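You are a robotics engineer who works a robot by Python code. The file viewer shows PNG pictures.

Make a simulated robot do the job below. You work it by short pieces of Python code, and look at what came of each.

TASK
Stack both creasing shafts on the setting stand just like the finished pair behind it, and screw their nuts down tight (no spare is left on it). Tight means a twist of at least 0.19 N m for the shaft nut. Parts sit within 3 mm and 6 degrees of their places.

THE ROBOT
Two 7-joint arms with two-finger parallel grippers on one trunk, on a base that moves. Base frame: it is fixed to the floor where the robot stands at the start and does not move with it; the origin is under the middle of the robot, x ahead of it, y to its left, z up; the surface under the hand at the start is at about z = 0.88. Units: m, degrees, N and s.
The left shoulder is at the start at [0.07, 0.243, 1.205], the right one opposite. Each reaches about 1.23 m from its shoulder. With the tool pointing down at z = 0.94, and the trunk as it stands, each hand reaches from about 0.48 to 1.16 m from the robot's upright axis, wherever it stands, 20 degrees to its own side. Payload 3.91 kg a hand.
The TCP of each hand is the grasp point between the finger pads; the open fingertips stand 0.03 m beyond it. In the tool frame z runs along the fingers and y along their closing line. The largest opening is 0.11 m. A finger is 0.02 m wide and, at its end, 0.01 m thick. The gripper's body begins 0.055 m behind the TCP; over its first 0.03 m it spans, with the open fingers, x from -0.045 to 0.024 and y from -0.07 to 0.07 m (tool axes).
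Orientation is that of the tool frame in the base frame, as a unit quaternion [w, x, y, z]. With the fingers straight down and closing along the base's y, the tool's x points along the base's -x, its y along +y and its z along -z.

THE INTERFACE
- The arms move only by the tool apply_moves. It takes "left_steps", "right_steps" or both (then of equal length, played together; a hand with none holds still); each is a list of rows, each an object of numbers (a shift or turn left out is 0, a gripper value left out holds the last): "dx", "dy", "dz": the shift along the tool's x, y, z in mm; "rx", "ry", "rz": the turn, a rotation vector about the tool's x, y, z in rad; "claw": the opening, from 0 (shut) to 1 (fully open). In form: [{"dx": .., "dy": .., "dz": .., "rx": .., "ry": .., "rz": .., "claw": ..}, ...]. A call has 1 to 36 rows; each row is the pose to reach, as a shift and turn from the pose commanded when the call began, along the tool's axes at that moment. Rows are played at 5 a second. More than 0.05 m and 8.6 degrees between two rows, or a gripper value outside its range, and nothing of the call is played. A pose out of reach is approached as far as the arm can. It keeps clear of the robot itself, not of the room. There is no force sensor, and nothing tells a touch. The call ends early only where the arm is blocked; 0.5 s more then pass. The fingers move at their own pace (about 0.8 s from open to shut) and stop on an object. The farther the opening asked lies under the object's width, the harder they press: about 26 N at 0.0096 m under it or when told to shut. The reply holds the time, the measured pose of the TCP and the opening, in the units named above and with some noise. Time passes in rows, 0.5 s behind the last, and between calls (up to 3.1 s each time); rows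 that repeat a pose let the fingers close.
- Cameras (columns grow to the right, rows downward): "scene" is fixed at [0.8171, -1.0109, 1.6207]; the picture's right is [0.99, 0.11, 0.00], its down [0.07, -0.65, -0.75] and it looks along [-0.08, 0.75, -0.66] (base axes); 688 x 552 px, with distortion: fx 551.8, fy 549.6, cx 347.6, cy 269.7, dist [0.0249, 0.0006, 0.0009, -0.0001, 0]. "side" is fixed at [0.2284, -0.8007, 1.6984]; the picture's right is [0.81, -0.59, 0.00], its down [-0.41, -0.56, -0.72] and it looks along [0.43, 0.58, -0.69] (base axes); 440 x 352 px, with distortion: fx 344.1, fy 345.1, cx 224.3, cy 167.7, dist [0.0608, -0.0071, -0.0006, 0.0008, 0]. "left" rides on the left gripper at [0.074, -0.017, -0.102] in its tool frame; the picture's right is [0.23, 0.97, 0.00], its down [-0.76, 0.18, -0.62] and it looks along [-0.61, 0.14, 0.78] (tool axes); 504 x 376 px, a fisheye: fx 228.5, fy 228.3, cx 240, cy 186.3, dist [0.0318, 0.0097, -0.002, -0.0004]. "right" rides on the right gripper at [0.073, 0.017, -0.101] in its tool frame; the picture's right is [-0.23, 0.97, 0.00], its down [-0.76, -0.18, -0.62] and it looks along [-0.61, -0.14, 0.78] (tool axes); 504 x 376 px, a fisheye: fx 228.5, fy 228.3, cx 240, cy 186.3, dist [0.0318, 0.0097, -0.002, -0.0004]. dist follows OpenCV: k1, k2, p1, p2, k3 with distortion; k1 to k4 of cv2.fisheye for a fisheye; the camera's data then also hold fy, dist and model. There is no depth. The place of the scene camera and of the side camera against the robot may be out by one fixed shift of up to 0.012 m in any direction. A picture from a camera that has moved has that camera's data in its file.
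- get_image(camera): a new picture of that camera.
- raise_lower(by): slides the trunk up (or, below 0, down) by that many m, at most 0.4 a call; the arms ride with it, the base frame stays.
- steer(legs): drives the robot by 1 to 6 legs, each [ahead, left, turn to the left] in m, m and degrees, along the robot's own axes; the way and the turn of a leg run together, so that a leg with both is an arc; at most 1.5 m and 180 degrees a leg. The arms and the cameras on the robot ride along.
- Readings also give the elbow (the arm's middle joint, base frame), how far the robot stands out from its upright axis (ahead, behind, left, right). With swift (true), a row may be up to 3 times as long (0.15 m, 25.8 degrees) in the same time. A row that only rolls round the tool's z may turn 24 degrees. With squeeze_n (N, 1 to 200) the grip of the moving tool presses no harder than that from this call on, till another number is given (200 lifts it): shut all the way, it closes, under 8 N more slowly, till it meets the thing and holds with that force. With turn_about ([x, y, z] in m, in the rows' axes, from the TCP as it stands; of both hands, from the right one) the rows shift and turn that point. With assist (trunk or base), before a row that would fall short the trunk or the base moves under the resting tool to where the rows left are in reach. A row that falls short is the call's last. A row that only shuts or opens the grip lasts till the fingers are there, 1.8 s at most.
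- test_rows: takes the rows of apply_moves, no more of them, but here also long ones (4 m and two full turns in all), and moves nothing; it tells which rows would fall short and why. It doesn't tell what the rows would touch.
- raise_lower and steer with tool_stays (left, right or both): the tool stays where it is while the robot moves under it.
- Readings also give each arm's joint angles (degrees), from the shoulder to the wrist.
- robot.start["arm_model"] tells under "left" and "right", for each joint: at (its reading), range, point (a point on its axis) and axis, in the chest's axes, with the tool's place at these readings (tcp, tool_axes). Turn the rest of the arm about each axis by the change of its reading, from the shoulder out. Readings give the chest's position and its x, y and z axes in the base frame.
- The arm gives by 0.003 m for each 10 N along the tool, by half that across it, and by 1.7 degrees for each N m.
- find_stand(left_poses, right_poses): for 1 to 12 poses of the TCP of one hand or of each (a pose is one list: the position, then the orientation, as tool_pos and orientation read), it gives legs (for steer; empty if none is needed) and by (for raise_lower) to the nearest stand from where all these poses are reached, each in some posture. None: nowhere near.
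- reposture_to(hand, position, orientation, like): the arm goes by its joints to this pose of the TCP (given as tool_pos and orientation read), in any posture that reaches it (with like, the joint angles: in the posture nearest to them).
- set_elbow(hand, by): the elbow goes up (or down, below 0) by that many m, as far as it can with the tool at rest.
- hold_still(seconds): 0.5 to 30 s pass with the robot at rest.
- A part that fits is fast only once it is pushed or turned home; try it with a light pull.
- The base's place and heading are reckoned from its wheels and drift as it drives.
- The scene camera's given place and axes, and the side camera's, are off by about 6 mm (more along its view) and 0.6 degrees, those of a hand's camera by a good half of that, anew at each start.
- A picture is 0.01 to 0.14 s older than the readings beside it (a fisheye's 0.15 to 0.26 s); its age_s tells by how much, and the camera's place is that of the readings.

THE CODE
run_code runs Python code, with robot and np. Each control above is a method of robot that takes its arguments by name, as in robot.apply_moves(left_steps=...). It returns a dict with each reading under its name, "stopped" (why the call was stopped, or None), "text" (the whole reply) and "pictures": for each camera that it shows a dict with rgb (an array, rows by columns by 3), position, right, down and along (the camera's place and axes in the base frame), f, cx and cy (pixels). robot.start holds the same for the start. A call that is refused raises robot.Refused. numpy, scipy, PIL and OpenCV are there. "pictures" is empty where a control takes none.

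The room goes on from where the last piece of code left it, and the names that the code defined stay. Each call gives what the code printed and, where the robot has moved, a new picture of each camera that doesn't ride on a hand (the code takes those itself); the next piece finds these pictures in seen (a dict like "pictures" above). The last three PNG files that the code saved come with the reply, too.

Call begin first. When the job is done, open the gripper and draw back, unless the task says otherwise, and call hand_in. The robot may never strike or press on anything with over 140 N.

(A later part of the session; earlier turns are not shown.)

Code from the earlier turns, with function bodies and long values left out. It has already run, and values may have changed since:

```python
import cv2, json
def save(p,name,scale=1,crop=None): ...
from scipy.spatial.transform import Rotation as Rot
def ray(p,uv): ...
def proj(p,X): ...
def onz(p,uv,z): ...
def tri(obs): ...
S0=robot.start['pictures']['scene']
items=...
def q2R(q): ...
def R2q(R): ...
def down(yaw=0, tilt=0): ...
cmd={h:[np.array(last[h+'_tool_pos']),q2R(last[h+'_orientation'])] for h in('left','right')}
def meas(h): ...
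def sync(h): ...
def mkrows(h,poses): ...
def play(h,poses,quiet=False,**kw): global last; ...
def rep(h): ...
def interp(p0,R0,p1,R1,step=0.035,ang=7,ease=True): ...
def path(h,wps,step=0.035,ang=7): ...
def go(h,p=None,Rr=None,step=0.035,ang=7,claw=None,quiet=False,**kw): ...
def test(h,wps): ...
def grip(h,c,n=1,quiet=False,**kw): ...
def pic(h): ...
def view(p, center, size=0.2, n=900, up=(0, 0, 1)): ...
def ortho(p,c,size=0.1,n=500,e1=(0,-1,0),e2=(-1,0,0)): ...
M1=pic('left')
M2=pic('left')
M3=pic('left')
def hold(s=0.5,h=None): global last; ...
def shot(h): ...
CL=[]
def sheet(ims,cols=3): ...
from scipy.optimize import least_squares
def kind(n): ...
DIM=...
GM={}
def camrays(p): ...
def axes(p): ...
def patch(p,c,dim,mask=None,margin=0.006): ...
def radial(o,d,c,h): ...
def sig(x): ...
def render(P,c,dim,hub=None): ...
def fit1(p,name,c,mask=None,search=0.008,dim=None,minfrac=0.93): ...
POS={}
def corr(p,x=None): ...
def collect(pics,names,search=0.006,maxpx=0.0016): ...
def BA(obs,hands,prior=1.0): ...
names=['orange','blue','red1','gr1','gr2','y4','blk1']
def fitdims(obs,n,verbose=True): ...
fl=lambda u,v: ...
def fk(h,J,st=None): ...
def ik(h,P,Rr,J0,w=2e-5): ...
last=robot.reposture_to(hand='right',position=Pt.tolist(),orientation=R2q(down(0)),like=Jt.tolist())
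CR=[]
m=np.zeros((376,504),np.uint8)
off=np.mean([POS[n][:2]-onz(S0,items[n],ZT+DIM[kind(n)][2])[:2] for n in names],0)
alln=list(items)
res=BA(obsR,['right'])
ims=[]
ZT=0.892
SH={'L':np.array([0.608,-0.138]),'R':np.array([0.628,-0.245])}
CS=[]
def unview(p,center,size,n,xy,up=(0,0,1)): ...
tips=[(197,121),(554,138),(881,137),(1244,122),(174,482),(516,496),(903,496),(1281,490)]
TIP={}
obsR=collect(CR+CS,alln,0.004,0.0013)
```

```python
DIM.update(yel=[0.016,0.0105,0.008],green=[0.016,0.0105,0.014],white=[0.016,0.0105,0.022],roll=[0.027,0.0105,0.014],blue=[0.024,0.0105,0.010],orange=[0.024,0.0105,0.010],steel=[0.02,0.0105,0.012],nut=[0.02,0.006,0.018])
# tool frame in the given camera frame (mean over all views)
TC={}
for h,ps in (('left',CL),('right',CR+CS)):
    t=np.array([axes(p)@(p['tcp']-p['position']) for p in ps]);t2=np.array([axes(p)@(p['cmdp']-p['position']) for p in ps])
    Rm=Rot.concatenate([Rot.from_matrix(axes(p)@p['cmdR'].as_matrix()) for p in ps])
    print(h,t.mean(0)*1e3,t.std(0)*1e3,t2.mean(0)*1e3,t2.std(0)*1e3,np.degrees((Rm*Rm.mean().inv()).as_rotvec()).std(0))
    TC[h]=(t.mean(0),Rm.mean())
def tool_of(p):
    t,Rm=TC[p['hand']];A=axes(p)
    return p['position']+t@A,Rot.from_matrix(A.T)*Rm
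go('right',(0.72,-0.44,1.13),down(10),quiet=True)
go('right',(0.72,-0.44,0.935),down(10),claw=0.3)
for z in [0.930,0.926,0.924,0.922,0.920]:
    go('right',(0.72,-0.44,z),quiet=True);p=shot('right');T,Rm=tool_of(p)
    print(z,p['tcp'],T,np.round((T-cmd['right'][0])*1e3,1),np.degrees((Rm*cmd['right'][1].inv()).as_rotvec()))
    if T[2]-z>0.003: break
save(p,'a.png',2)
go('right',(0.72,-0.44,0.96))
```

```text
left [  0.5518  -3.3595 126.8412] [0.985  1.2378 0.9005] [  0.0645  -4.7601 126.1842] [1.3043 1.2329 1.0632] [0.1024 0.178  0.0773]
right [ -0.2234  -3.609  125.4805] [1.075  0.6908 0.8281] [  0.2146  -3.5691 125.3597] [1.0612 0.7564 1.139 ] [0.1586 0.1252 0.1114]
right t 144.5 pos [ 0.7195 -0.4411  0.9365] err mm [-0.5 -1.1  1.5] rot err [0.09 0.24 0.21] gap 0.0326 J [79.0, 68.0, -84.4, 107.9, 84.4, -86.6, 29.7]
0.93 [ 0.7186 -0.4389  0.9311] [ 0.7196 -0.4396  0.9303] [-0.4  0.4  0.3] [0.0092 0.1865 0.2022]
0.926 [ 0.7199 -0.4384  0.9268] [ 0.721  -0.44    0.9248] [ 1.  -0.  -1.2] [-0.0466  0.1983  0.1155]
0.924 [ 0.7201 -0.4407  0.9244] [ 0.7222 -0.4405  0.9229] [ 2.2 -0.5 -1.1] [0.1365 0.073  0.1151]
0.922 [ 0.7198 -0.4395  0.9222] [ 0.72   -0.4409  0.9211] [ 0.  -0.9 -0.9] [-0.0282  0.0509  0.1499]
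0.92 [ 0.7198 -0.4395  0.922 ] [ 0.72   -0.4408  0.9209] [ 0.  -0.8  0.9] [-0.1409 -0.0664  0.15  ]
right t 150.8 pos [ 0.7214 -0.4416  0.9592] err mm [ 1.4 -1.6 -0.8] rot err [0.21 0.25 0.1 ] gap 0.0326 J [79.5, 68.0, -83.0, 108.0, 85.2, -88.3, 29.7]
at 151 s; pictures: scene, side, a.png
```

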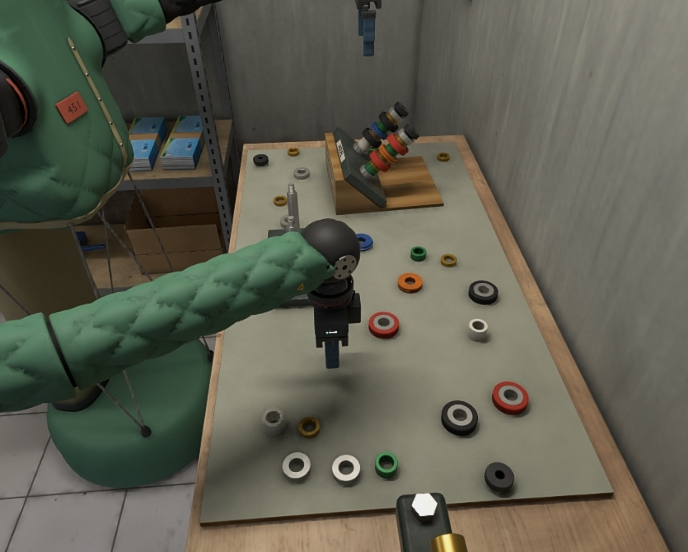

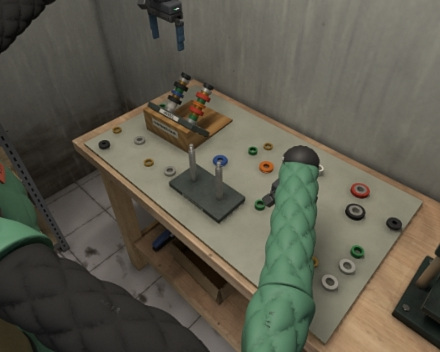

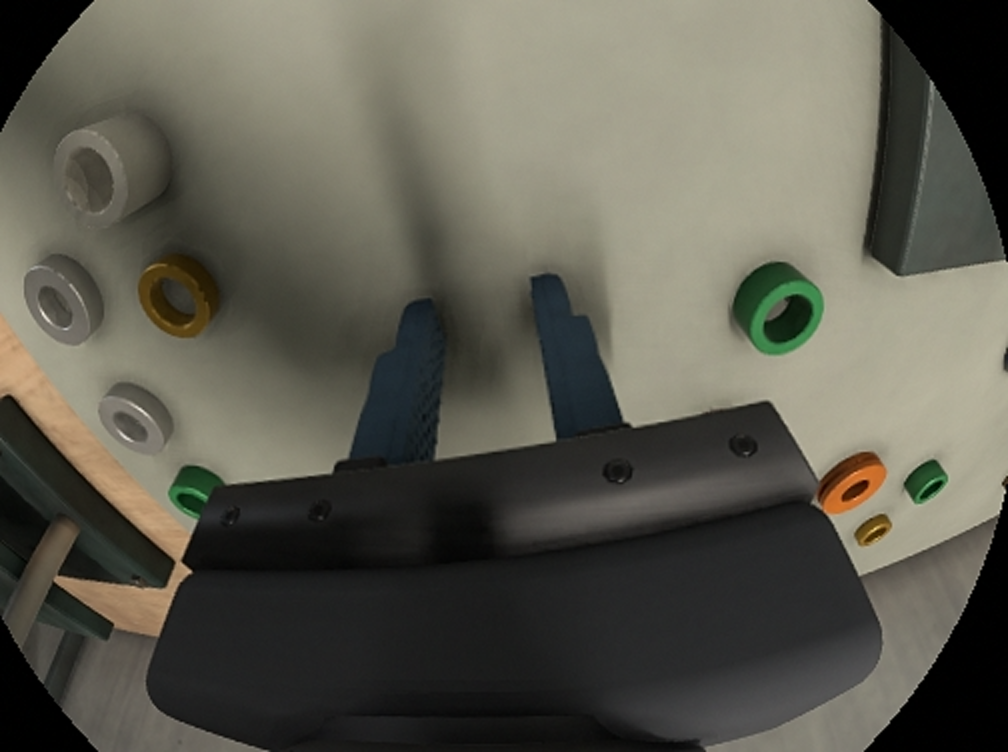

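```python
go('right',(0.72,-0.47,1.03),down(10),quiet=True)
p=shot('right');q=corr(p)
S1=robot.get_image(camera='scene')['pictures']['scene']
d=np.abs(S1['rgb'].astype(int)-S0['rgb']).max(2).clip(0,255).astype(np.uint8)
save(np.hstack([S1['rgb'][100:520,190:620],cv2.cvtColor(np.clip(d.astype(int)*3,0,255).astype(np.uint8),cv2.COLOR_GRAY2RGB)[100:520,190:620]]),'a.png',1.7)
POS['y5'][:2]=onz(S1,(309,426),ZT+0.008)[:2]+off;print(POS['y5'])
for n in ['y5','w2','g3','g4','gr3','gr2','red1']:
    f=fit1(q,n,POS[n],GM['right'],0.008)
    if f: print(n,f['c'],np.round((f['c']-POS[n])*1e3,1),round(f['rms'],1))
save(p,'b.png',2)
```

```text
[ 0.7024 -0.5566  0.892 ]
y5 [ 0.7016 -0.5553  0.892 ] [-0.8  1.3  0. ] 5.6
w2 [ 0.6484 -0.5565  0.892 ] [-0.3 -1.   0. ] 9.7
g3 [ 0.6936 -0.6192  0.892 ] [-1.2  1.3  0. ] 5.7
g4 [ 0.7633 -0.6168  0.892 ] [-1.3 -1.9  0. ] 5.0
gr2 [ 0.7179 -0.3317  0.892 ] [ 0.9 -0.2  0. ] 8.6
at 152 s; pictures: scene, side, a.png, b.png
```

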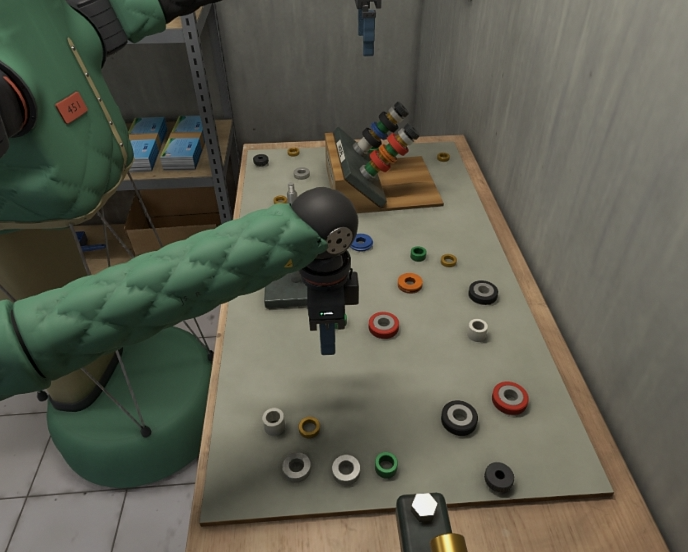

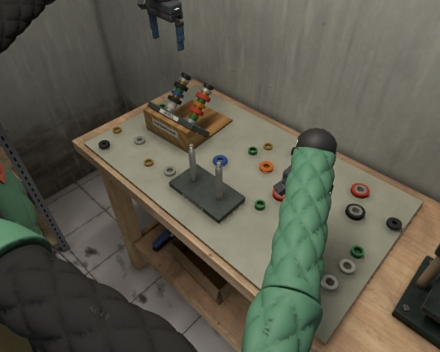

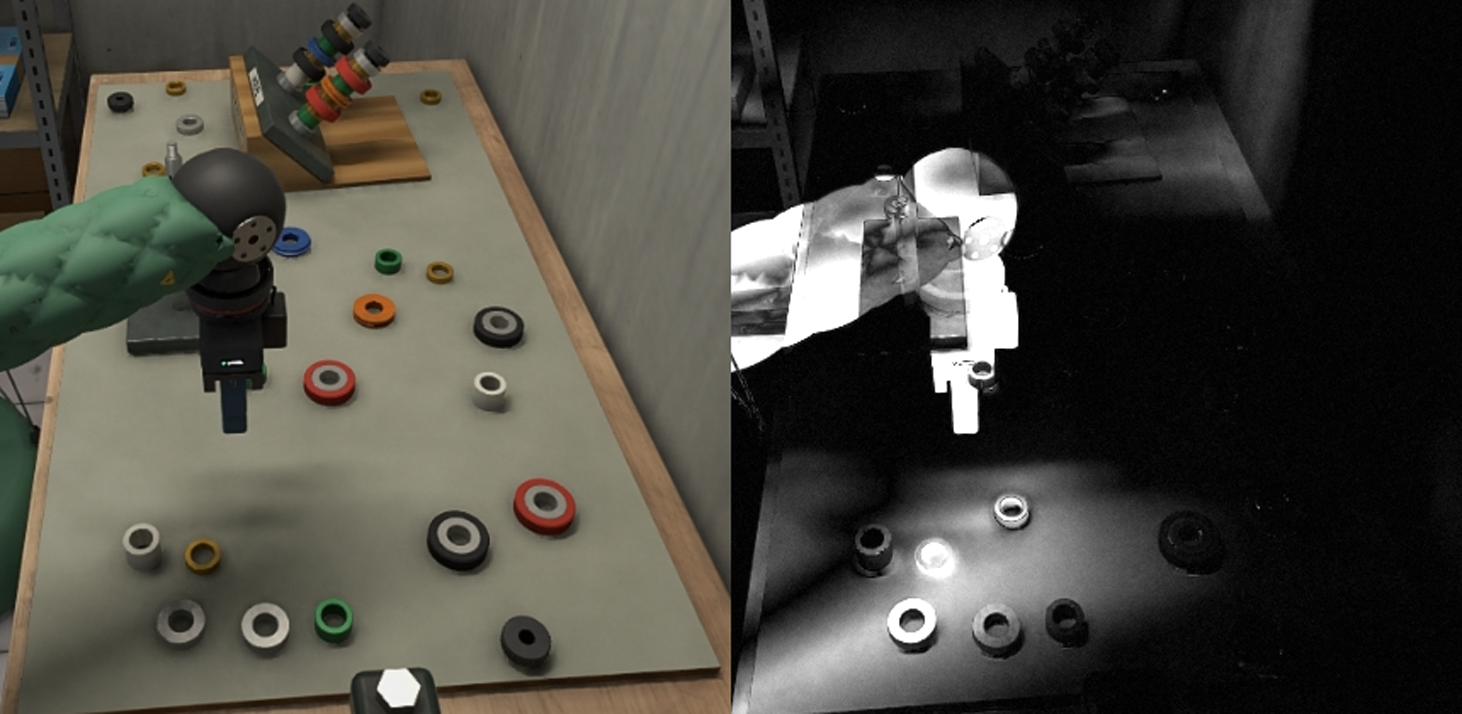

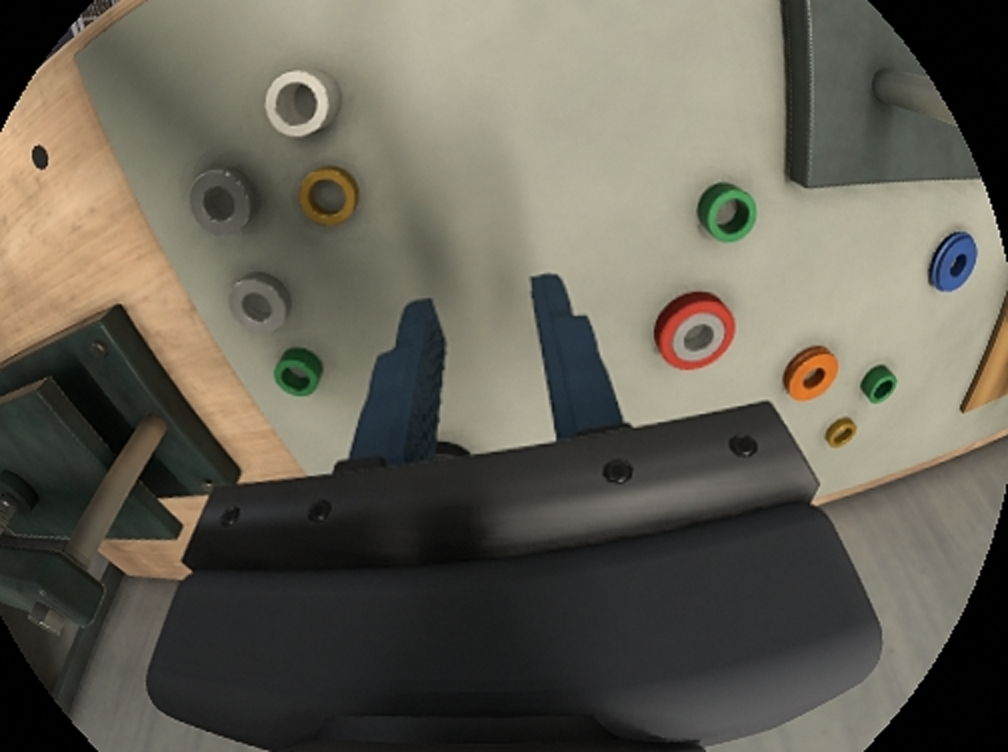

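```python
POS['y5'][:2]=[0.7016,-0.5553];POS['g3'][:2]=[0.6940,-0.6198]
POS['gr4']=np.r_[onz(corr(dict(M2,hand='left')),(353,67),ZT+0.014)[:2],ZT];print('gr4',POS['gr4'])
BODY={}
for h,poly in (('right',[(60,376),(70,320),(90,275),(104,238),(250,218),(388,196),(414,245),(430,280),(450,376)]),('left',[(0,376),(20,330),(45,230),(84,198),(230,221),(392,240),(415,290),(435,350),(504,376)])):
    m=np.zeros((376,504),np.uint8);cv2.fillPoly(m,[np.array(poly)],1);BODY[h]=m>0
def fmask(p,mg=0.0012):
    T,Rm=tool_of(p);q=corr(p);g=p['gap']/2;m=np.zeros((376,504),np.uint8)
    for s in(-1,1):
        for th,z0,z1,w in((0.010,0.005,0.03,0.010),(0.019,-0.06,0.012,0.0115)):
            X=np.array([(x,s*y,z) for x in(-w-mg,w+mg) for y in(g-mg,g+th+mg) for z in np.linspace(z0,z1+mg,4)])
            cv2.fillConvexPoly(m,cv2.convexHull(np.round(proj(q,T+Rm.apply(X))).astype(np.int32)),1)
    return (m>0)|BODY[p['hand']]
def circ(a,q,c,r,col,sc=1,org=(0,0)):
    t=np.linspace(0,2*np.pi,60);X=np.array(c)+np.stack([r*np.cos(t),r*np.sin(t),0*t],1)
    uv=(proj(q,X)-org+0.5)*sc-0.5
    cv2.polylines(a,[np.round(uv*8).astype(np.int32)],True,col,1,cv2.LINE_AA,3)
def overlay(p,circles,center,half=60,sc=5,mask=None):
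    q=corr(p);u,v=np.round(proj(q,center)).astype(int);x0,y0=max(u-half,0),max(v-half,0)
    a=cv2.resize(p['rgb'][y0:y0+2*half,x0:x0+2*half],None,fx=sc,fy=sc,interpolation=cv2.INTER_CUBIC)
    if mask is not None:
        mm=cv2.resize(mask[y0:y0+2*half,x0:x0+2*half].astype(np.uint8),None,fx=sc,fy=sc,interpolation=cv2.INTER_NEAREST)
        cv2.drawContours(a,cv2.findContours(mm,cv2.RETR_LIST,cv2.CHAIN_APPROX_NONE)[0],-1,(255,255,0),1)
    for c,r,col in circles: circ(a,q,c,r,col,sc,(x0,y0))
    return a
def ringc(c,dim,col=(255,0,255)): return [(np.array(c)+[0,0,dim[2]],dim[0],col),(np.array(c)+[0,0,dim[2]],dim[1],col),(np.array(c),dim[0],(0,255,255))]
used=set()
def clearance(n,yaw,gap):
    Rz=Rot.from_euler('z',-yaw,degrees=True);best=1
    for k,c in POS.items():
        if k==n or k in used: continue
        d=Rz.apply(c-POS[n]);dx=max(abs(d[0])-0.011,0);dy=max(gap/2-abs(d[1]),abs(d[1])-gap/2-0.017,0)
        best=min(best,np.hypot(dx,dy)-DIM[kind(k)][0])
    return best
ZSAFE=1.135;ZG=0.9228
def hover(h,n,yaw):
    dim=DIM[kind(n)];gap=2*dim[0]+0.02
    print(n,'clearance mm %.0f'%(clearance(n,yaw,gap)*1e3))
    p0=cmd[h][0]
    if p0[2]<ZSAFE-0.002: go(h,(p0[0],p0[1],ZSAFE),quiet=True)
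    go(h,np.r_[POS[n][:2],ZSAFE],down(yaw),claw=gap/0.11,quiet=True)
    go(h,np.r_[POS[n][:2],ZG+0.035],quiet=True)
    p=shot(h);mk=fmask(p);f=fit1(corr(p),n,POS[n],mk,0.006,minfrac=0.6)
    T,Rm=tool_of(p)
    print('ring',f['c'],'moved',np.round((f['c']-POS[n])*1e3,1),'rms %.1f'%f['rms'],'tool-cmd',np.round((T-cmd[h][0])*1e3,1),'elbow',last[h+'_elbow'])
    return p,f,overlay(p,ringc(f['c'],dim),f['c'],mask=mk)
p,f,a=hover('right','g3',35);save(a,'a.png',1.5)
```

```text
gr4 [0.7344 0.2948 0.892 ]
g3 clearance mm 16
ring [ 0.6929 -0.6203  0.892 ] moved [-1.1 -0.5  0. ] rms 11.5 tool-cmd [ 1.6 -0.1 -0.3] elbow [0.2103, -0.7657, 1.1895]
at 158 s; pictures: scene, side, a.png
```

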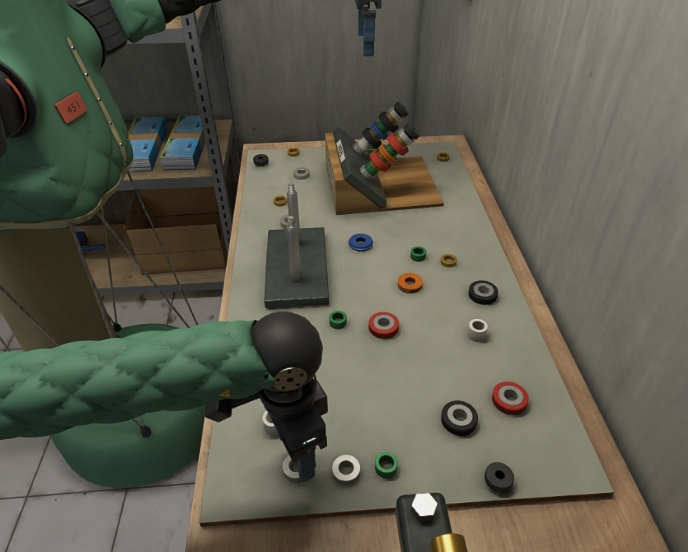

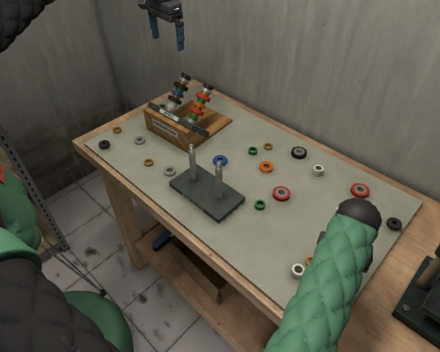

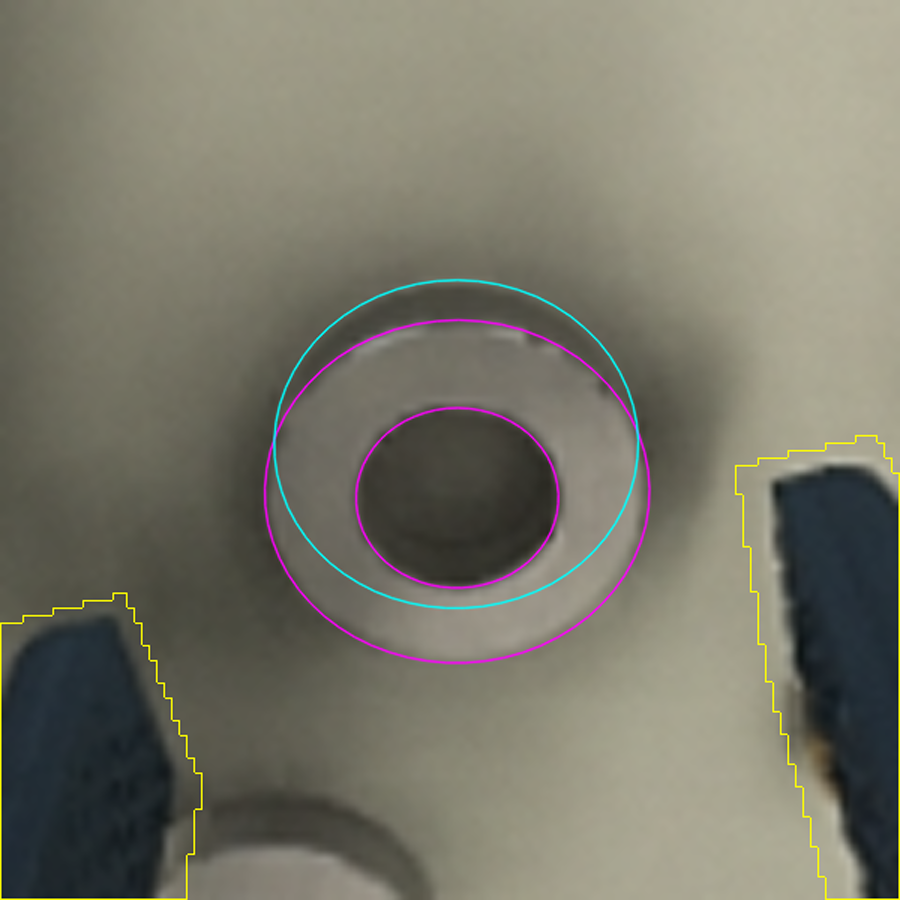

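```python
HELD={}
def grasp(h,n,f,sq=15,zg=None):
    dim=DIM[kind(n)];zg=zg or ZG
    tgt=np.r_[f['c'][:2],zg]
    go(h,tgt+[0,0,0.0005],step=0.015,quiet=True)
    for it in range(2):
        p=shot(h);T,Rm=tool_of(p);f2=fit1(corr(p),n,f['c'],fmask(p),0.002,minfrac=0.5)
        e=np.r_[f2['c'][:2],zg]-T;print(' off mm',np.round(e*1e3,1))
        if np.linalg.norm(e[:2])<0.0015 and abs(e[2])<0.0009: break
        go(h,cmd[h][0]+e*0.9,quiet=True)
    grip(h,0,2,quiet=True,squeeze_n=sq)
    p0=shot(h);T0,R0=tool_of(p0);c0=np.r_[T0[:2],ZT];zt=R0.inv().apply(c0-T0)[2]
    go(h,cmd[h][0]+[0,0,0.035],step=0.015,quiet=True)
    p=shot(h);T,Rm=tool_of(p);mk=fmask(p,0.0006)
    f3=fit1(corr(p),n,T+Rm.apply([0,0,zt]),mk,0.004,minfrac=0.4)
    inh=Rm.inv().apply(f3['c']-T);HELD[h]=(n,inh,f3['uv']);used.add(n)
    print(n,'gap',p['gap'],'in hand mm',np.round(inh*1e3,1),'rms %.1f'%f3['rms'],'uv',f3['uv'])
    return overlay(p,ringc(f3['c'],dim),f3['c'])
a=grasp('right','g3',f);save(a,'a.png',1.5)
```

```text
off mm [ 0.1 -0.4  0.5]
g3 gap 0.0368 in hand mm [ 0.1  0.3 30.3] rms 9.9 uv [242.5476 159.8001]
at 164 s; pictures: scene, side, a.png
```

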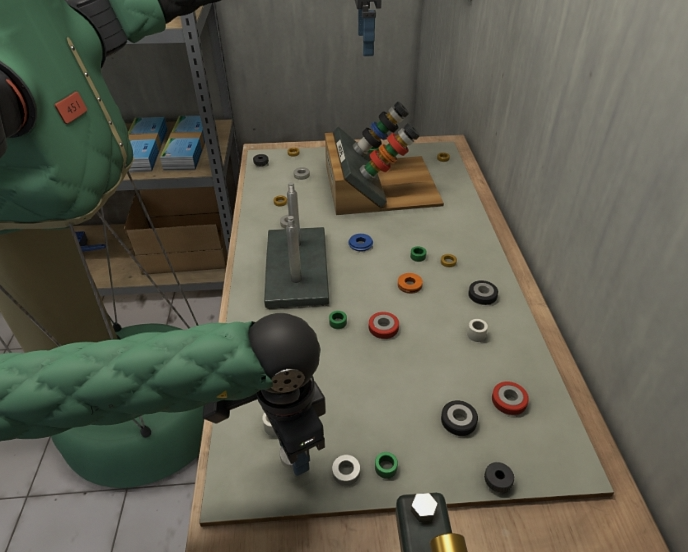

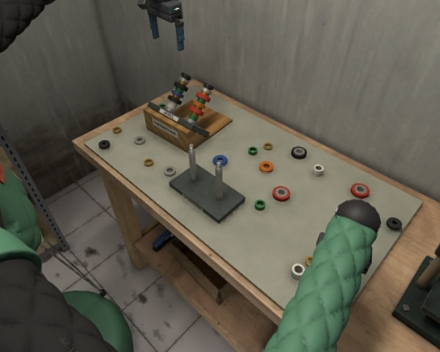

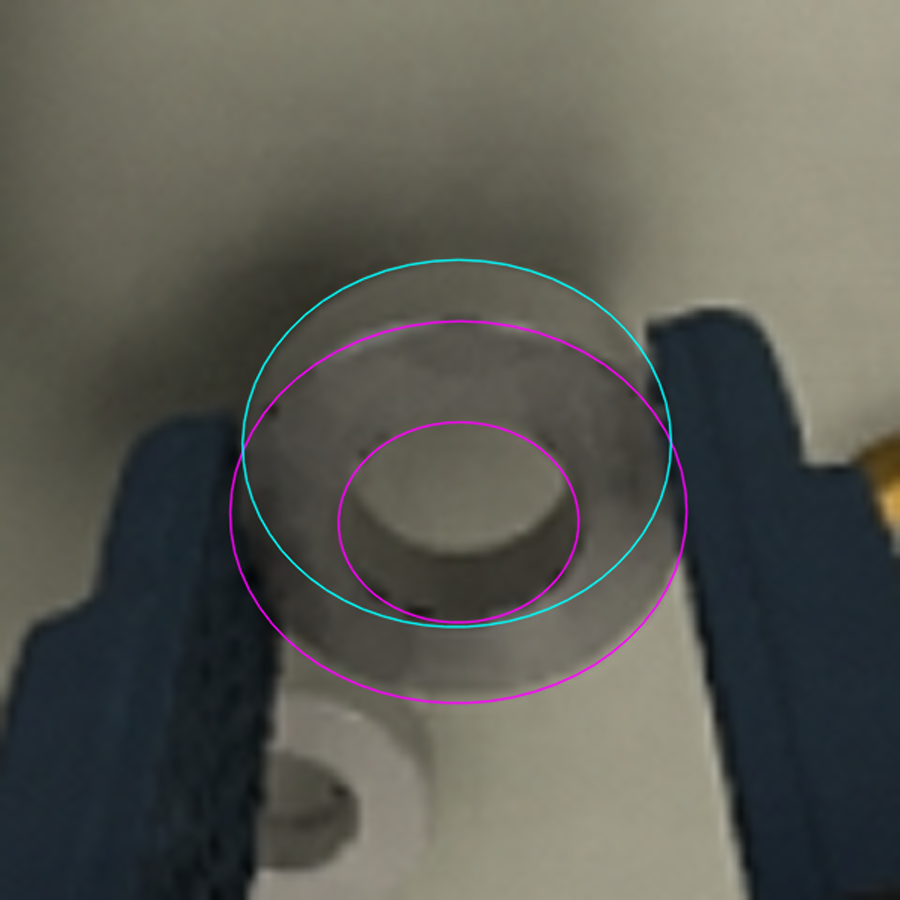

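```python
from scipy.ndimage import map_coordinates,gaussian_filter
PL=np.array([0.6157,-0.1928,10.55,0.912,0.060,0.110])
def plate_edges(p,PLx,rng=5,mask=None):
    q=corr(p);Rz=Rot.from_euler('z',PLx[2],degrees=True);c=np.r_[PLx[:2],0]
    g=p['rgb'].astype(float);G=gaussian_filter(g.mean(2),0.6);out=[]
    cam=Rz.inv().apply(q['position']-c)
    for ax,s in((0,-1),(0,1),(1,-1),(1,1)):
        top=s*cam[ax]<PLx[4+ax]
        for t in np.linspace(-0.92,0.92,36 if ax==0 else 22):
            def pt(t,dn=0):
                l=np.zeros(3);l[ax]=s*(PLx[4+ax]+dn);l[1-ax]=t*PLx[5-ax];l[2]=PLx[3] if top else ZT;return c+Rz.apply(l)
            u,u1,u2=proj(q,[pt(t),pt(t+0.01),pt(t,0.001)]);tn=u1-u;nn=np.array([-tn[1],tn[0]])/np.linalg.norm(tn)
            if nn@(u2-u)<0: nn=-nn
            ss=np.arange(-rng-3,rng+3.01,0.25);U=u+ss[:,None]*nn
            if U.min()<1 or U[:,0].max()>502 or U[:,1].max()>374: continue
            ui=np.round(U).astype(int)
            if mask is not None and mask[ui[:,1],ui[:,0]].any(): continue
            v=map_coordinates(G,[U[:,1],U[:,0]],order=1)
            if v.min()<8: continue
            d=np.gradient(v);k=12+np.argmax(d[12:-12])
            if v[k+10]-v[k-10]<20: continue
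            col=g[ui[k+12,1],ui[k+12,0]];ci=g[ui[k-12,1],ui[k-12,0]]
            if col.max()-col.min()>45 or ci.max()-ci.min()>25: continue
            w=np.clip(d[k-6:k+7]-0.4*d[k],0,None);s0=(w*ss[k-6:k+7]).sum()/w.sum()
            out.append((ax,s,top,ray(q,u+s0*nn),q['position']))
    return out
def plate_res(E,PLx):
    Rz=Rot.from_euler('z',PLx[2],degrees=True)
    ax=np.array([e[0] for e in E]);s=np.array([e[1] for e in E]);z=np.where([e[2] for e in E],PLx[3],ZT)
    d=np.array([e[3] for e in E]);o=np.array([e[4] for e in E]);X=o+d*((z-o[:,2])/d[:,2])[:,None]
    l=Rz.inv().apply(X-np.r_[PLx[:2],0]);return (s*l[np.arange(len(E)),ax]-np.array(PLx)[4+ax])*1e3
def plate_shift(p,mask=None):
    P_=PL.copy()
    for rng in(6,2.5):
        E=plate_edges(p,P_,rng,mask)
        r=least_squares(lambda x:np.r_[plate_res(E,PL+np.r_[x[0]*1e-3,x[1]*1e-3,x[2],0,0,0]),x*0.05],[0,0,0],loss='cauchy',f_scale=0.5)
        P_=PL+np.r_[r.x[0]*1e-3,r.x[1]*1e-3,r.x[2],0,0,0]
    return r.x,int((abs(r.fun[:-3])<0.8).sum()),len(E)
for it in range(2):
    E=sum([plate_edges(p,PL,4,fmask(p)) for p in CS],[])
    sc=np.array([1e-3,1e-3,1,1e-3,1e-3,1e-3]);r=least_squares(lambda x:plate_res(E,PL+x*sc),np.zeros(6),loss='soft_l1',f_scale=0.7);PL=PL+r.x*sc;print(PL,np.std(r.fun),len(E))
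for p,t,s in zip(CS,tips,'RRRRLLLL'):
    q=corr(p);X=onz(q,unview(q,np.r_[SH[s],1.04],0.06,360,(t[0]%360,t[1]%360)),1.0585)
    x,n,N=plate_shift(p,fmask(p));print(s,'tip dev',np.round((X-TIP[s])[:2]*1e3,1),'plate',np.round(x,2),n,N,'tool-cmd',np.round((tool_of(p)[0]-p['cmdp'])*1e3,1))
```

```text
[ 0.6158 -0.1925 10.4105  0.9148  0.0593  0.1088] 1.32058328350047 690
[ 0.6158 -0.1925 10.3919  0.9149  0.0592  0.1087] 1.340520671113332 694
R tip dev [ 0.1 -0.2] plate [-0.26 -1.21  0.06] 69 70 tool-cmd [-0.3 -0.5  2. ]
R tip dev [ 0.4 -0.2] plate [ 1.11 -1.27  0.15] 101 107 tool-cmd [ 0.9 -0.2 -0. ]
R tip dev [-0.6  0.5] plate [-0.27  0.28  0.01] 99 101 tool-cmd [-0.4  0.1  0.9]
R tip dev [0.4 0.1] plate [ 0.58 -0.53 -0.03] 63 68 tool-cmd [-0.2  1.2 -0.3]
L tip dev [1.3 0.2] plate [0.67 1.12 0.1 ] 70 81 tool-cmd [2.1 0.3 1.2]
L tip dev [-1.2 -0.6] plate [-1.31 -0.73  0.06] 59 61 tool-cmd [-0.8  0.1 -1.5]
L tip dev [1.1 0.2] plate [ 0.88  0.76 -0.  ] 103 106 tool-cmd [ 0.6  0.4 -1.3]
L tip dev [-0.8  0. ] plate [-1.07 -0.32 -0.04] 100 104 tool-cmd [-1.3  0.4  0.1]
at 164 s; pictures: none, as the robot has not moved
```

```python
ZTIP=1.0583
def ringmask(p,h,mg=0.002):
    n,inh,_=HELD[h];dim=DIM[kind(n)];T,Rm=tool_of(p);c=T+Rm.apply(inh);t=np.linspace(0,2*np.pi,24)
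    X=np.concatenate([c+np.stack([(dim[0]+mg)*np.cos(t),(dim[0]+mg)*np.sin(t),0*t+z],1) for z in(0,dim[2])])
    m=np.zeros((376,504),np.uint8);cv2.fillConvexPoly(m,cv2.convexHull(np.round(proj(corr(p),X)).astype(np.int32)),1);return m>0
def align_err(h,s,verbose=True):
    n,inh,_=HELD[h];p=shot(h);T,Rm=tool_of(p);c=T+Rm.apply(inh)
    x,k,N=plate_shift(p,fmask(p)|ringmask(p,h))
    if abs(x[:2]).max()>3.5 or abs(x[2])>0.8 or k<25: print('PLATE?',x,k,N);raise RuntimeError('stand moved or not seen')
    tip=np.r_[TIP[s][:2]+0.75e-3*x[:2],ZTIP]
    e=tip-c
    if verbose: print(' ring->tip mm',np.round(e*1e3,1),'plate',np.round(x,1),k,'tool-cmd',np.round((T-cmd[h][0])*1e3,1),'tilt',np.round(np.degrees((Rm*cmd[h][1].inv()).as_rotvec()),2))
    return p,c,tip,e
def over(h,s,yaw=10):
    n,inh,_=HELD[h];p0=cmd[h][0]
    go(h,(p0[0],p0[1],ZSAFE),quiet=True)
    tg=np.r_[TIP[s][:2],ZTIP+0.006]-down(yaw).apply(inh)
    go(h,np.r_[tg[:2],ZSAFE],down(yaw),quiet=True);go(h,tg,step=0.02,quiet=True)
    p,c,tip,e=align_err(h,s)
    assert np.linalg.norm(e[:2])<0.005
    dim=DIM[kind(n)];dz=min(dim[2],0.012)
    go(h,cmd[h][0]+np.r_[e[:2]*0.8,-0.006-dz],step=0.008,quiet=True)
    p,c,tip,e=align_err(h,s)
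    return overlay(p,[(c+[0,0,dim[2]],0.0105,(255,0,255)),(np.r_[c[:2],ZTIP],0.006,(0,255,0))],c,half=50,sc=7),e
a,e=over('right','R');save(a,'a.png')
```

```text
ring->tip mm [ 0.6  0.5 -6.7] plate [ 0.1 -1.3  0.2] 89 tool-cmd [-0.5 -1.4  0.7] tilt [-0.16  0.09  0.1 ]
 ring->tip mm [-0.6 -0.5 11.7] plate [ 0.6 -0.6  0.2] 91 tool-cmd [ 0.6 -0.3  0.3] tilt [-0.12  0.11  0.15]
at 172 s; pictures: scene, side, a.png
```

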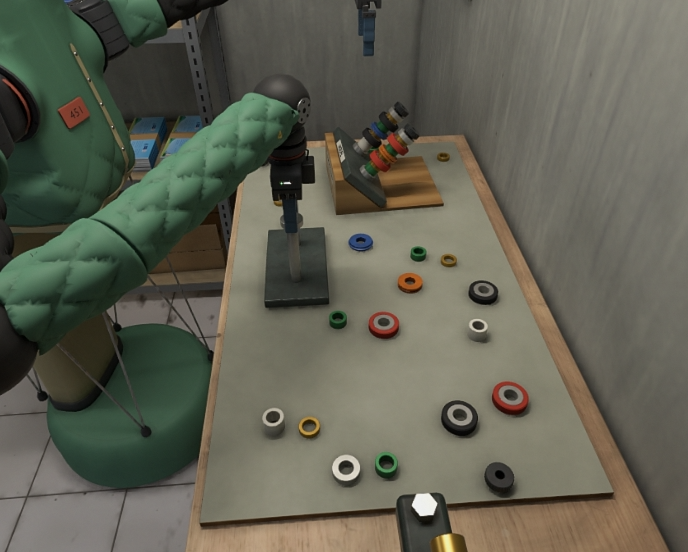

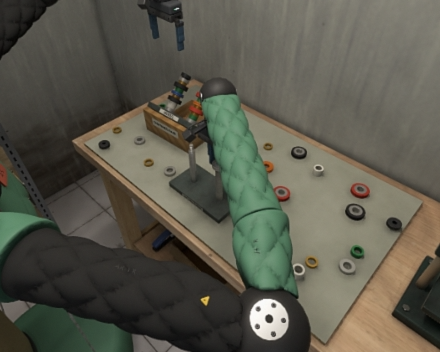

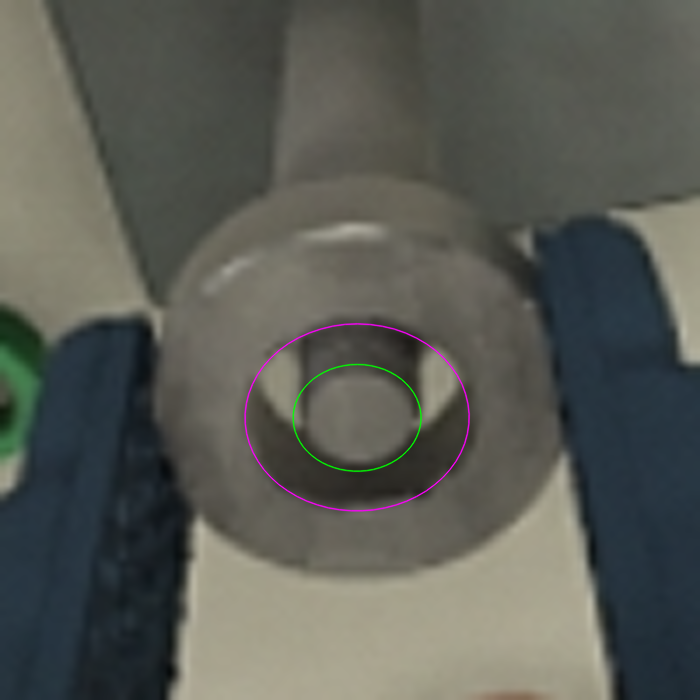

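```python
ZP=0.9135
STACK={'L':[], 'R':[]}
def top(s): return ZP+sum(DIM[kind(n)][2] for n in STACK[s])
def lower(h,s,e):
    n,inh,_=HELD[h];dim=DIM[kind(n)]
    zend=max(ZTIP-0.055+0.007,top(s)+inh[2]+0.003)
    xy=cmd[h][0][:2]+e[:2]*0.6
    z1=max(zend,ZTIP-0.036+inh[2])
    for z in ([z1,zend] if z1>zend+0.002 else [zend]):
        go(h,np.r_[xy,z],step=0.006,quiet=True)
        p=shot(h);T,Rm=tool_of(p);d=(T-cmd[h][0])*1e3
        print(' z %.4f'%z,'tool-cmd',np.round(d,1),'read-cmd',np.round((p['tcp']-cmd[h][0])*1e3,1),'gap',p['gap'])
        if d[2]>3.5: raise RuntimeError('ring does not slide')
    a=overlay(p,ringc(T+Rm.apply(inh),dim),T+Rm.apply(inh),half=70,sc=3)
    grip(h,(2*dim[0]+0.012)/0.11,3,quiet=True)
    STACK[s].append(n);HELD.pop(h)
    go(h,np.r_[xy,1.105],step=0.02,quiet=True)
    go(h,np.r_[xy,ZSAFE],quiet=True)
    p=shot(h)
    b=overlay(p,[(np.r_[TIP[s][:2],top(s)],dim[0],(255,0,255))],np.r_[TIP[s][:2],top(s)+0.02],half=42,sc=5)
    return a,b
a,b=lower('right','R',e);save(a,'a.png');save(b,'b.png',1.5)
```

```text
z 1.0526 tool-cmd [ 0.5 -0.1  0.4] read-cmd [0.8 0.4 1.2] gap 0.0368
 z 1.0103 tool-cmd [ 0.6 -1.8 -0.5] read-cmd [-0.1  0.1  0.5] gap 0.0368
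at 181 s; pictures: scene, side, a.png, b.png
```

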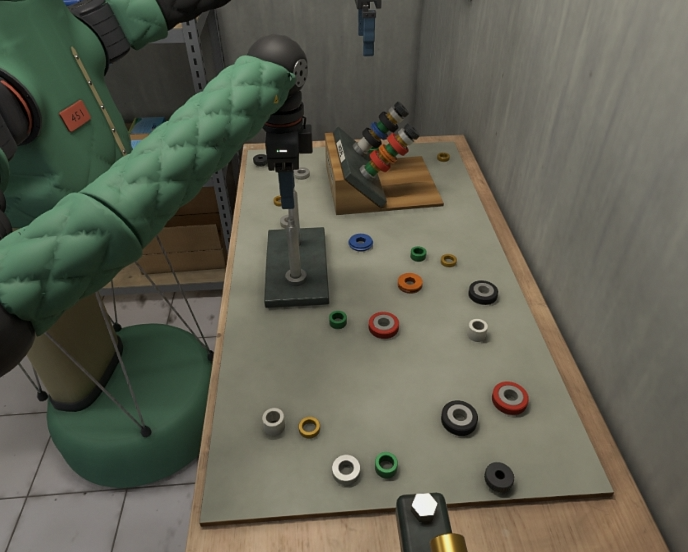

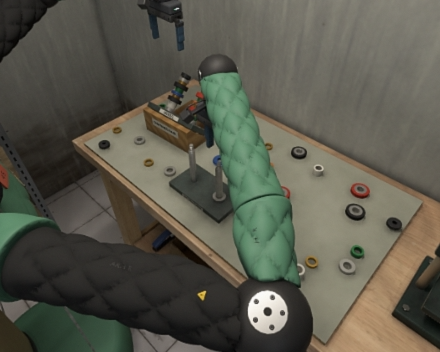

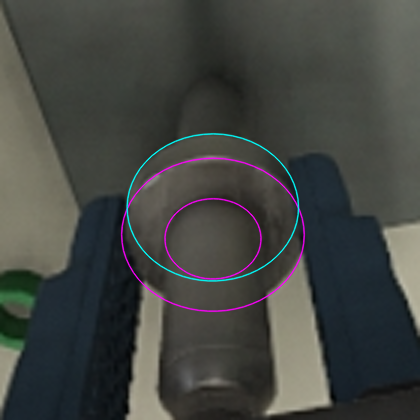

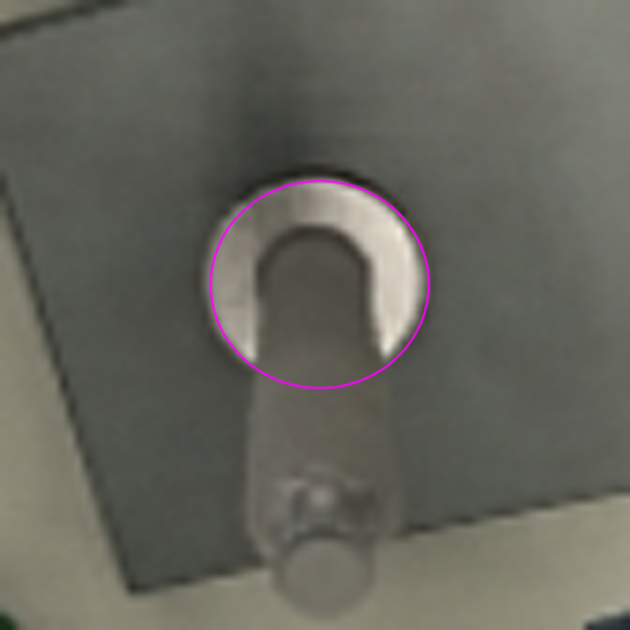

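```python
Ms=[dict(m,hand='left') for m in (M1,M2,M3)]
vs=[((0.76,0.14,1.01),0.26,900),((0.765,0.14,1.01),0.22,1100),((0.755,0.14,1.0),0.22,1100)]
def mo(i,xy): return (corr(Ms[i]),unview(Ms[i],*vs[i],xy))
pts={}
pts['blue']=tri([mo(0,(285,443)),mo(1,(294,555)),mo(2,(309,483))])
pts['orange']=tri([mo(0,(657,448)),mo(1,(846,548))])
pts['ublk']=tri([mo(0,(284,338)),mo(1,(283,404)),mo(2,(312,340))])
pts['lblk']=tri([mo(0,(286,523)),mo(1,(300,672)),mo(2,(305,604))])
for k,v in pts.items(): print(k,v)
ac=pts['orange'][0]-pts['blue'][0];ac[2]=0;print(np.linalg.norm(ac));ac/=np.linalg.norm(ac)
ax_=pts['ublk'][0]-pts['lblk'][0];print(np.linalg.norm(ax_));ax_-=ac*(ax_@ac);ax_/=np.linalg.norm(ax_);print(ac,ax_)
mc=pts['blue'][0]+ac*0.055
ims=[]
for m_ in Ms[1:]:
    a=ortho(corr(m_),mc,0.18,1080,e1=ac,e2=-ax_)
    for mm in range(-80,81,2):
        y=int(540-mm*6);cv2.line(a,(525 if mm%10==0 else 535,y),(555 if mm%10==0 else 545,y),(255,255,0),1)
        if mm%10==0: cv2.putText(a,str(mm),(560,y+5),0,0.5,(255,255,0),1)
    ims.append(a)
save(ims[0],'a.png');save(ims[1],'b.png')
```

```text
blue (array([0.7517, 0.188 , 1.0106]), [array([0.6, 1. ]), array([-0.4, -1.4]), array([-0.2,  0. ])])
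orange (array([0.783 , 0.0811, 1.0023]), [array([-0.3,  0.6]), array([ 0.4, -0.8])])
ublk (array([0.7732, 0.1937, 1.0307]), [array([1. , 0.6]), array([-0.9, -1.1]), array([-0.3,  0.2])])
lblk (array([0.7361, 0.1849, 0.9922]), [array([0.7, 1. ]), array([-0.5, -1.3]), array([-0.2, -0.1])])
0.11140113198589448
0.05417784384799198
[ 0.2812 -0.9596  0.    ] [0.6748 0.1978 0.711 ]
at 181 s; pictures: a.png, b.png
```

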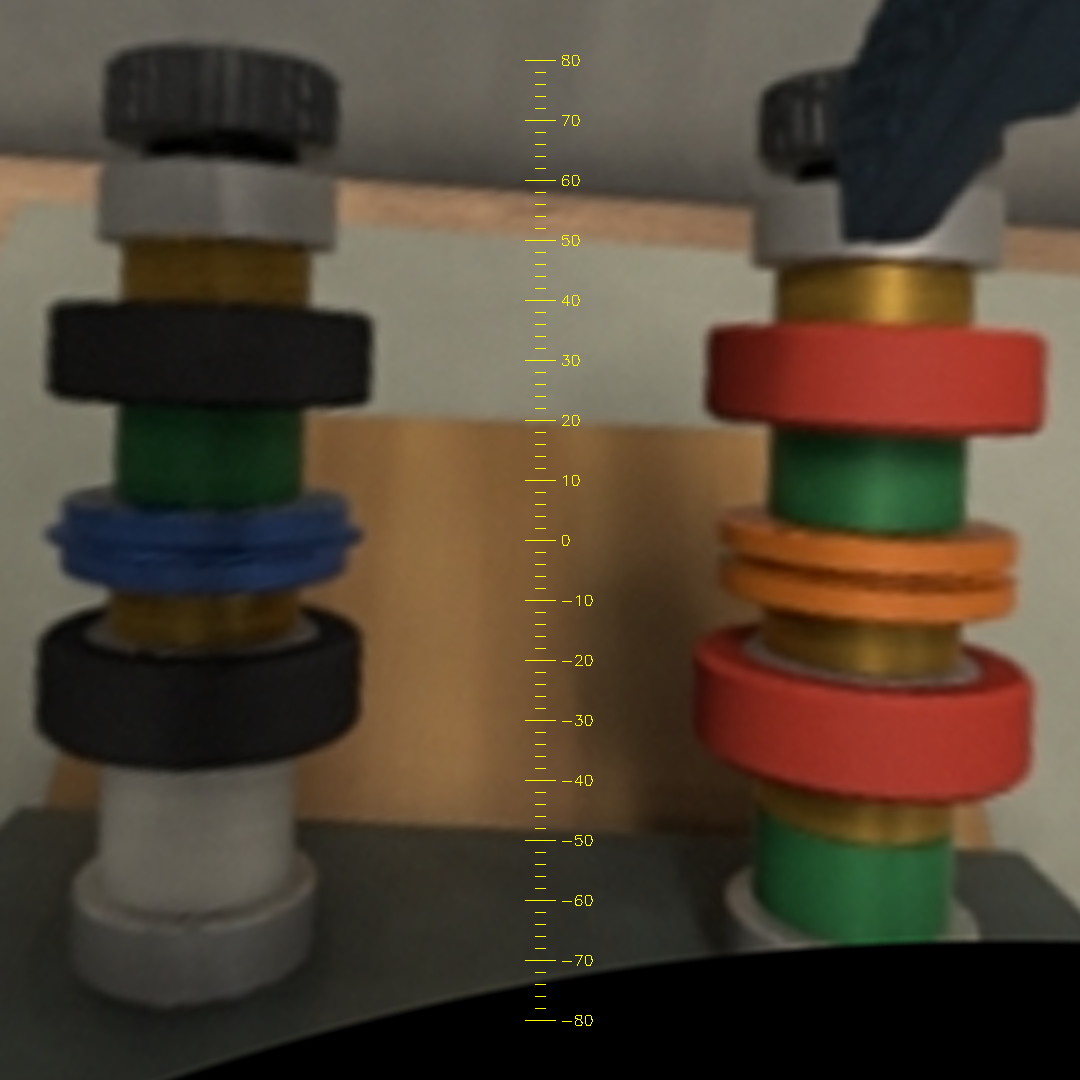

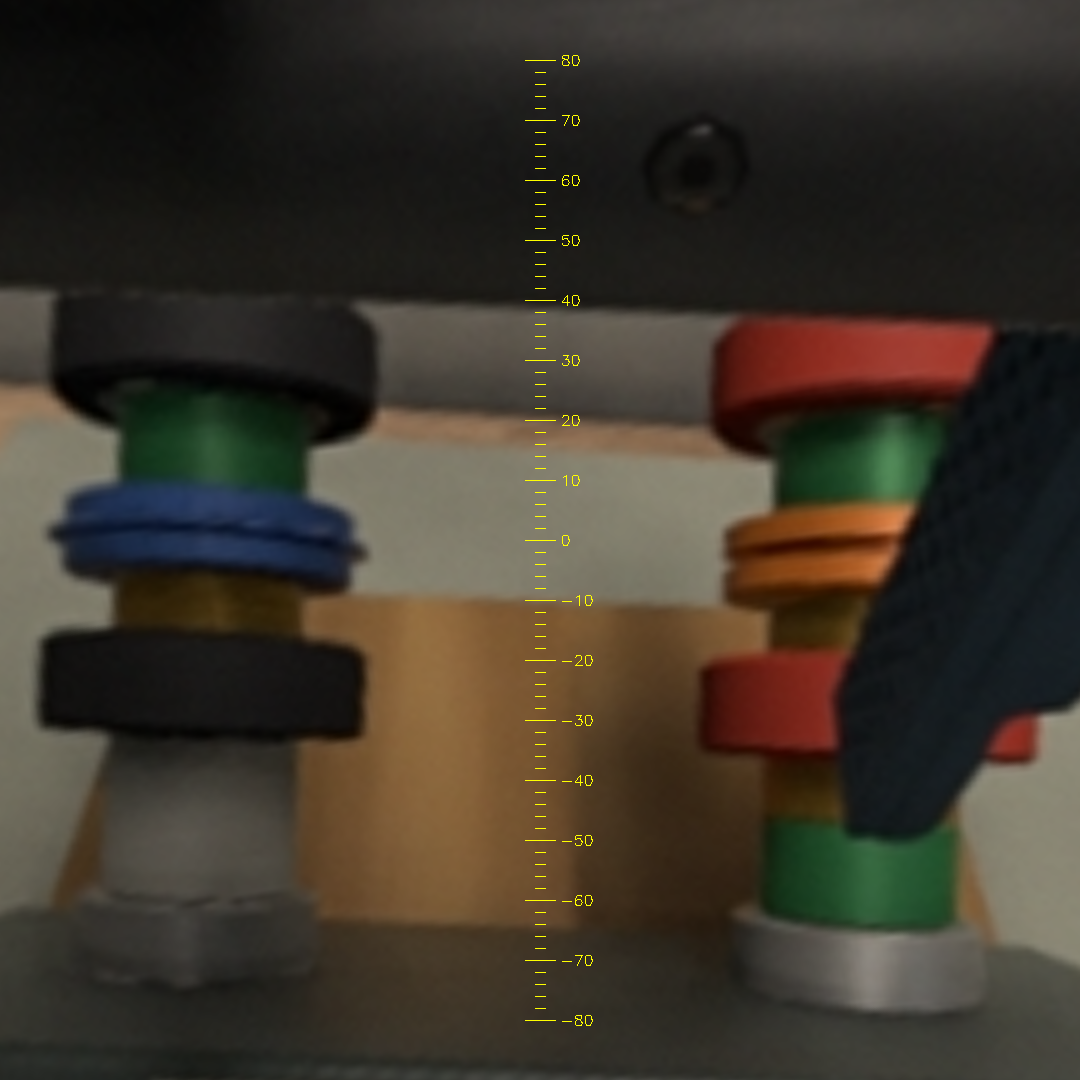

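```python
DIM.update(yel=[0.016,0.0105,0.010],green=[0.016,0.0105,0.016],white=[0.016,0.0105,0.026],roll=[0.027,0.0105,0.015],blue=[0.0245,0.0105,0.012],orange=[0.024,0.0105,0.012])
ZT=0.8912
for k in POS: POS[k][2]=ZT
def rs(a,n=450): return cv2.resize(a,(n,n),interpolation=cv2.INTER_AREA)
def fetch(h,n,s,yaw,pyaw=10):
    p,f,a=hover(h,n,yaw)
    assert np.linalg.norm(f['c']-POS[n])<0.005
    b=grasp(h,n,f)
    g=last[h+'_finger_gap'];assert abs(g-2*DIM[kind(n)][0]+0.002)<0.005,g
    c,e=over(h,s,pyaw)
    save(sheet([rs(a),rs(b),rs(c)]),'a.png');return e
e=fetch('right','gr2','R',60)
```

```text
gr2 clearance mm 13
ring [ 0.7183 -0.328   0.8912] moved [1.3 3.5 0. ] rms 9.9 tool-cmd [ 1.3 -0.8 -1.5] elbow [0.3635, -0.6933, 1.1506]
 off mm [ 1.4  0.4 -0.4]
gr2 gap 0.0308 in hand mm [ 4.4  0.2 34.4] rms 6.0 uv [240.8677 152.921 ]
 ring->tip mm [ 0.5 -1.2 -7.3] plate [-0.1 -0.8  0.1] 96 tool-cmd [-0.5  0.7  1.3] tilt [-0.15  0.06  0.13]
 ring->tip mm [-0.7 -0.1 12.8] plate [ 0.4 -2.   0.4] 90 tool-cmd [ 0.6 -0.3 -0.8] tilt [-0.17  0.01  0.22]
at 198 s; pictures: scene, side, a.png
```

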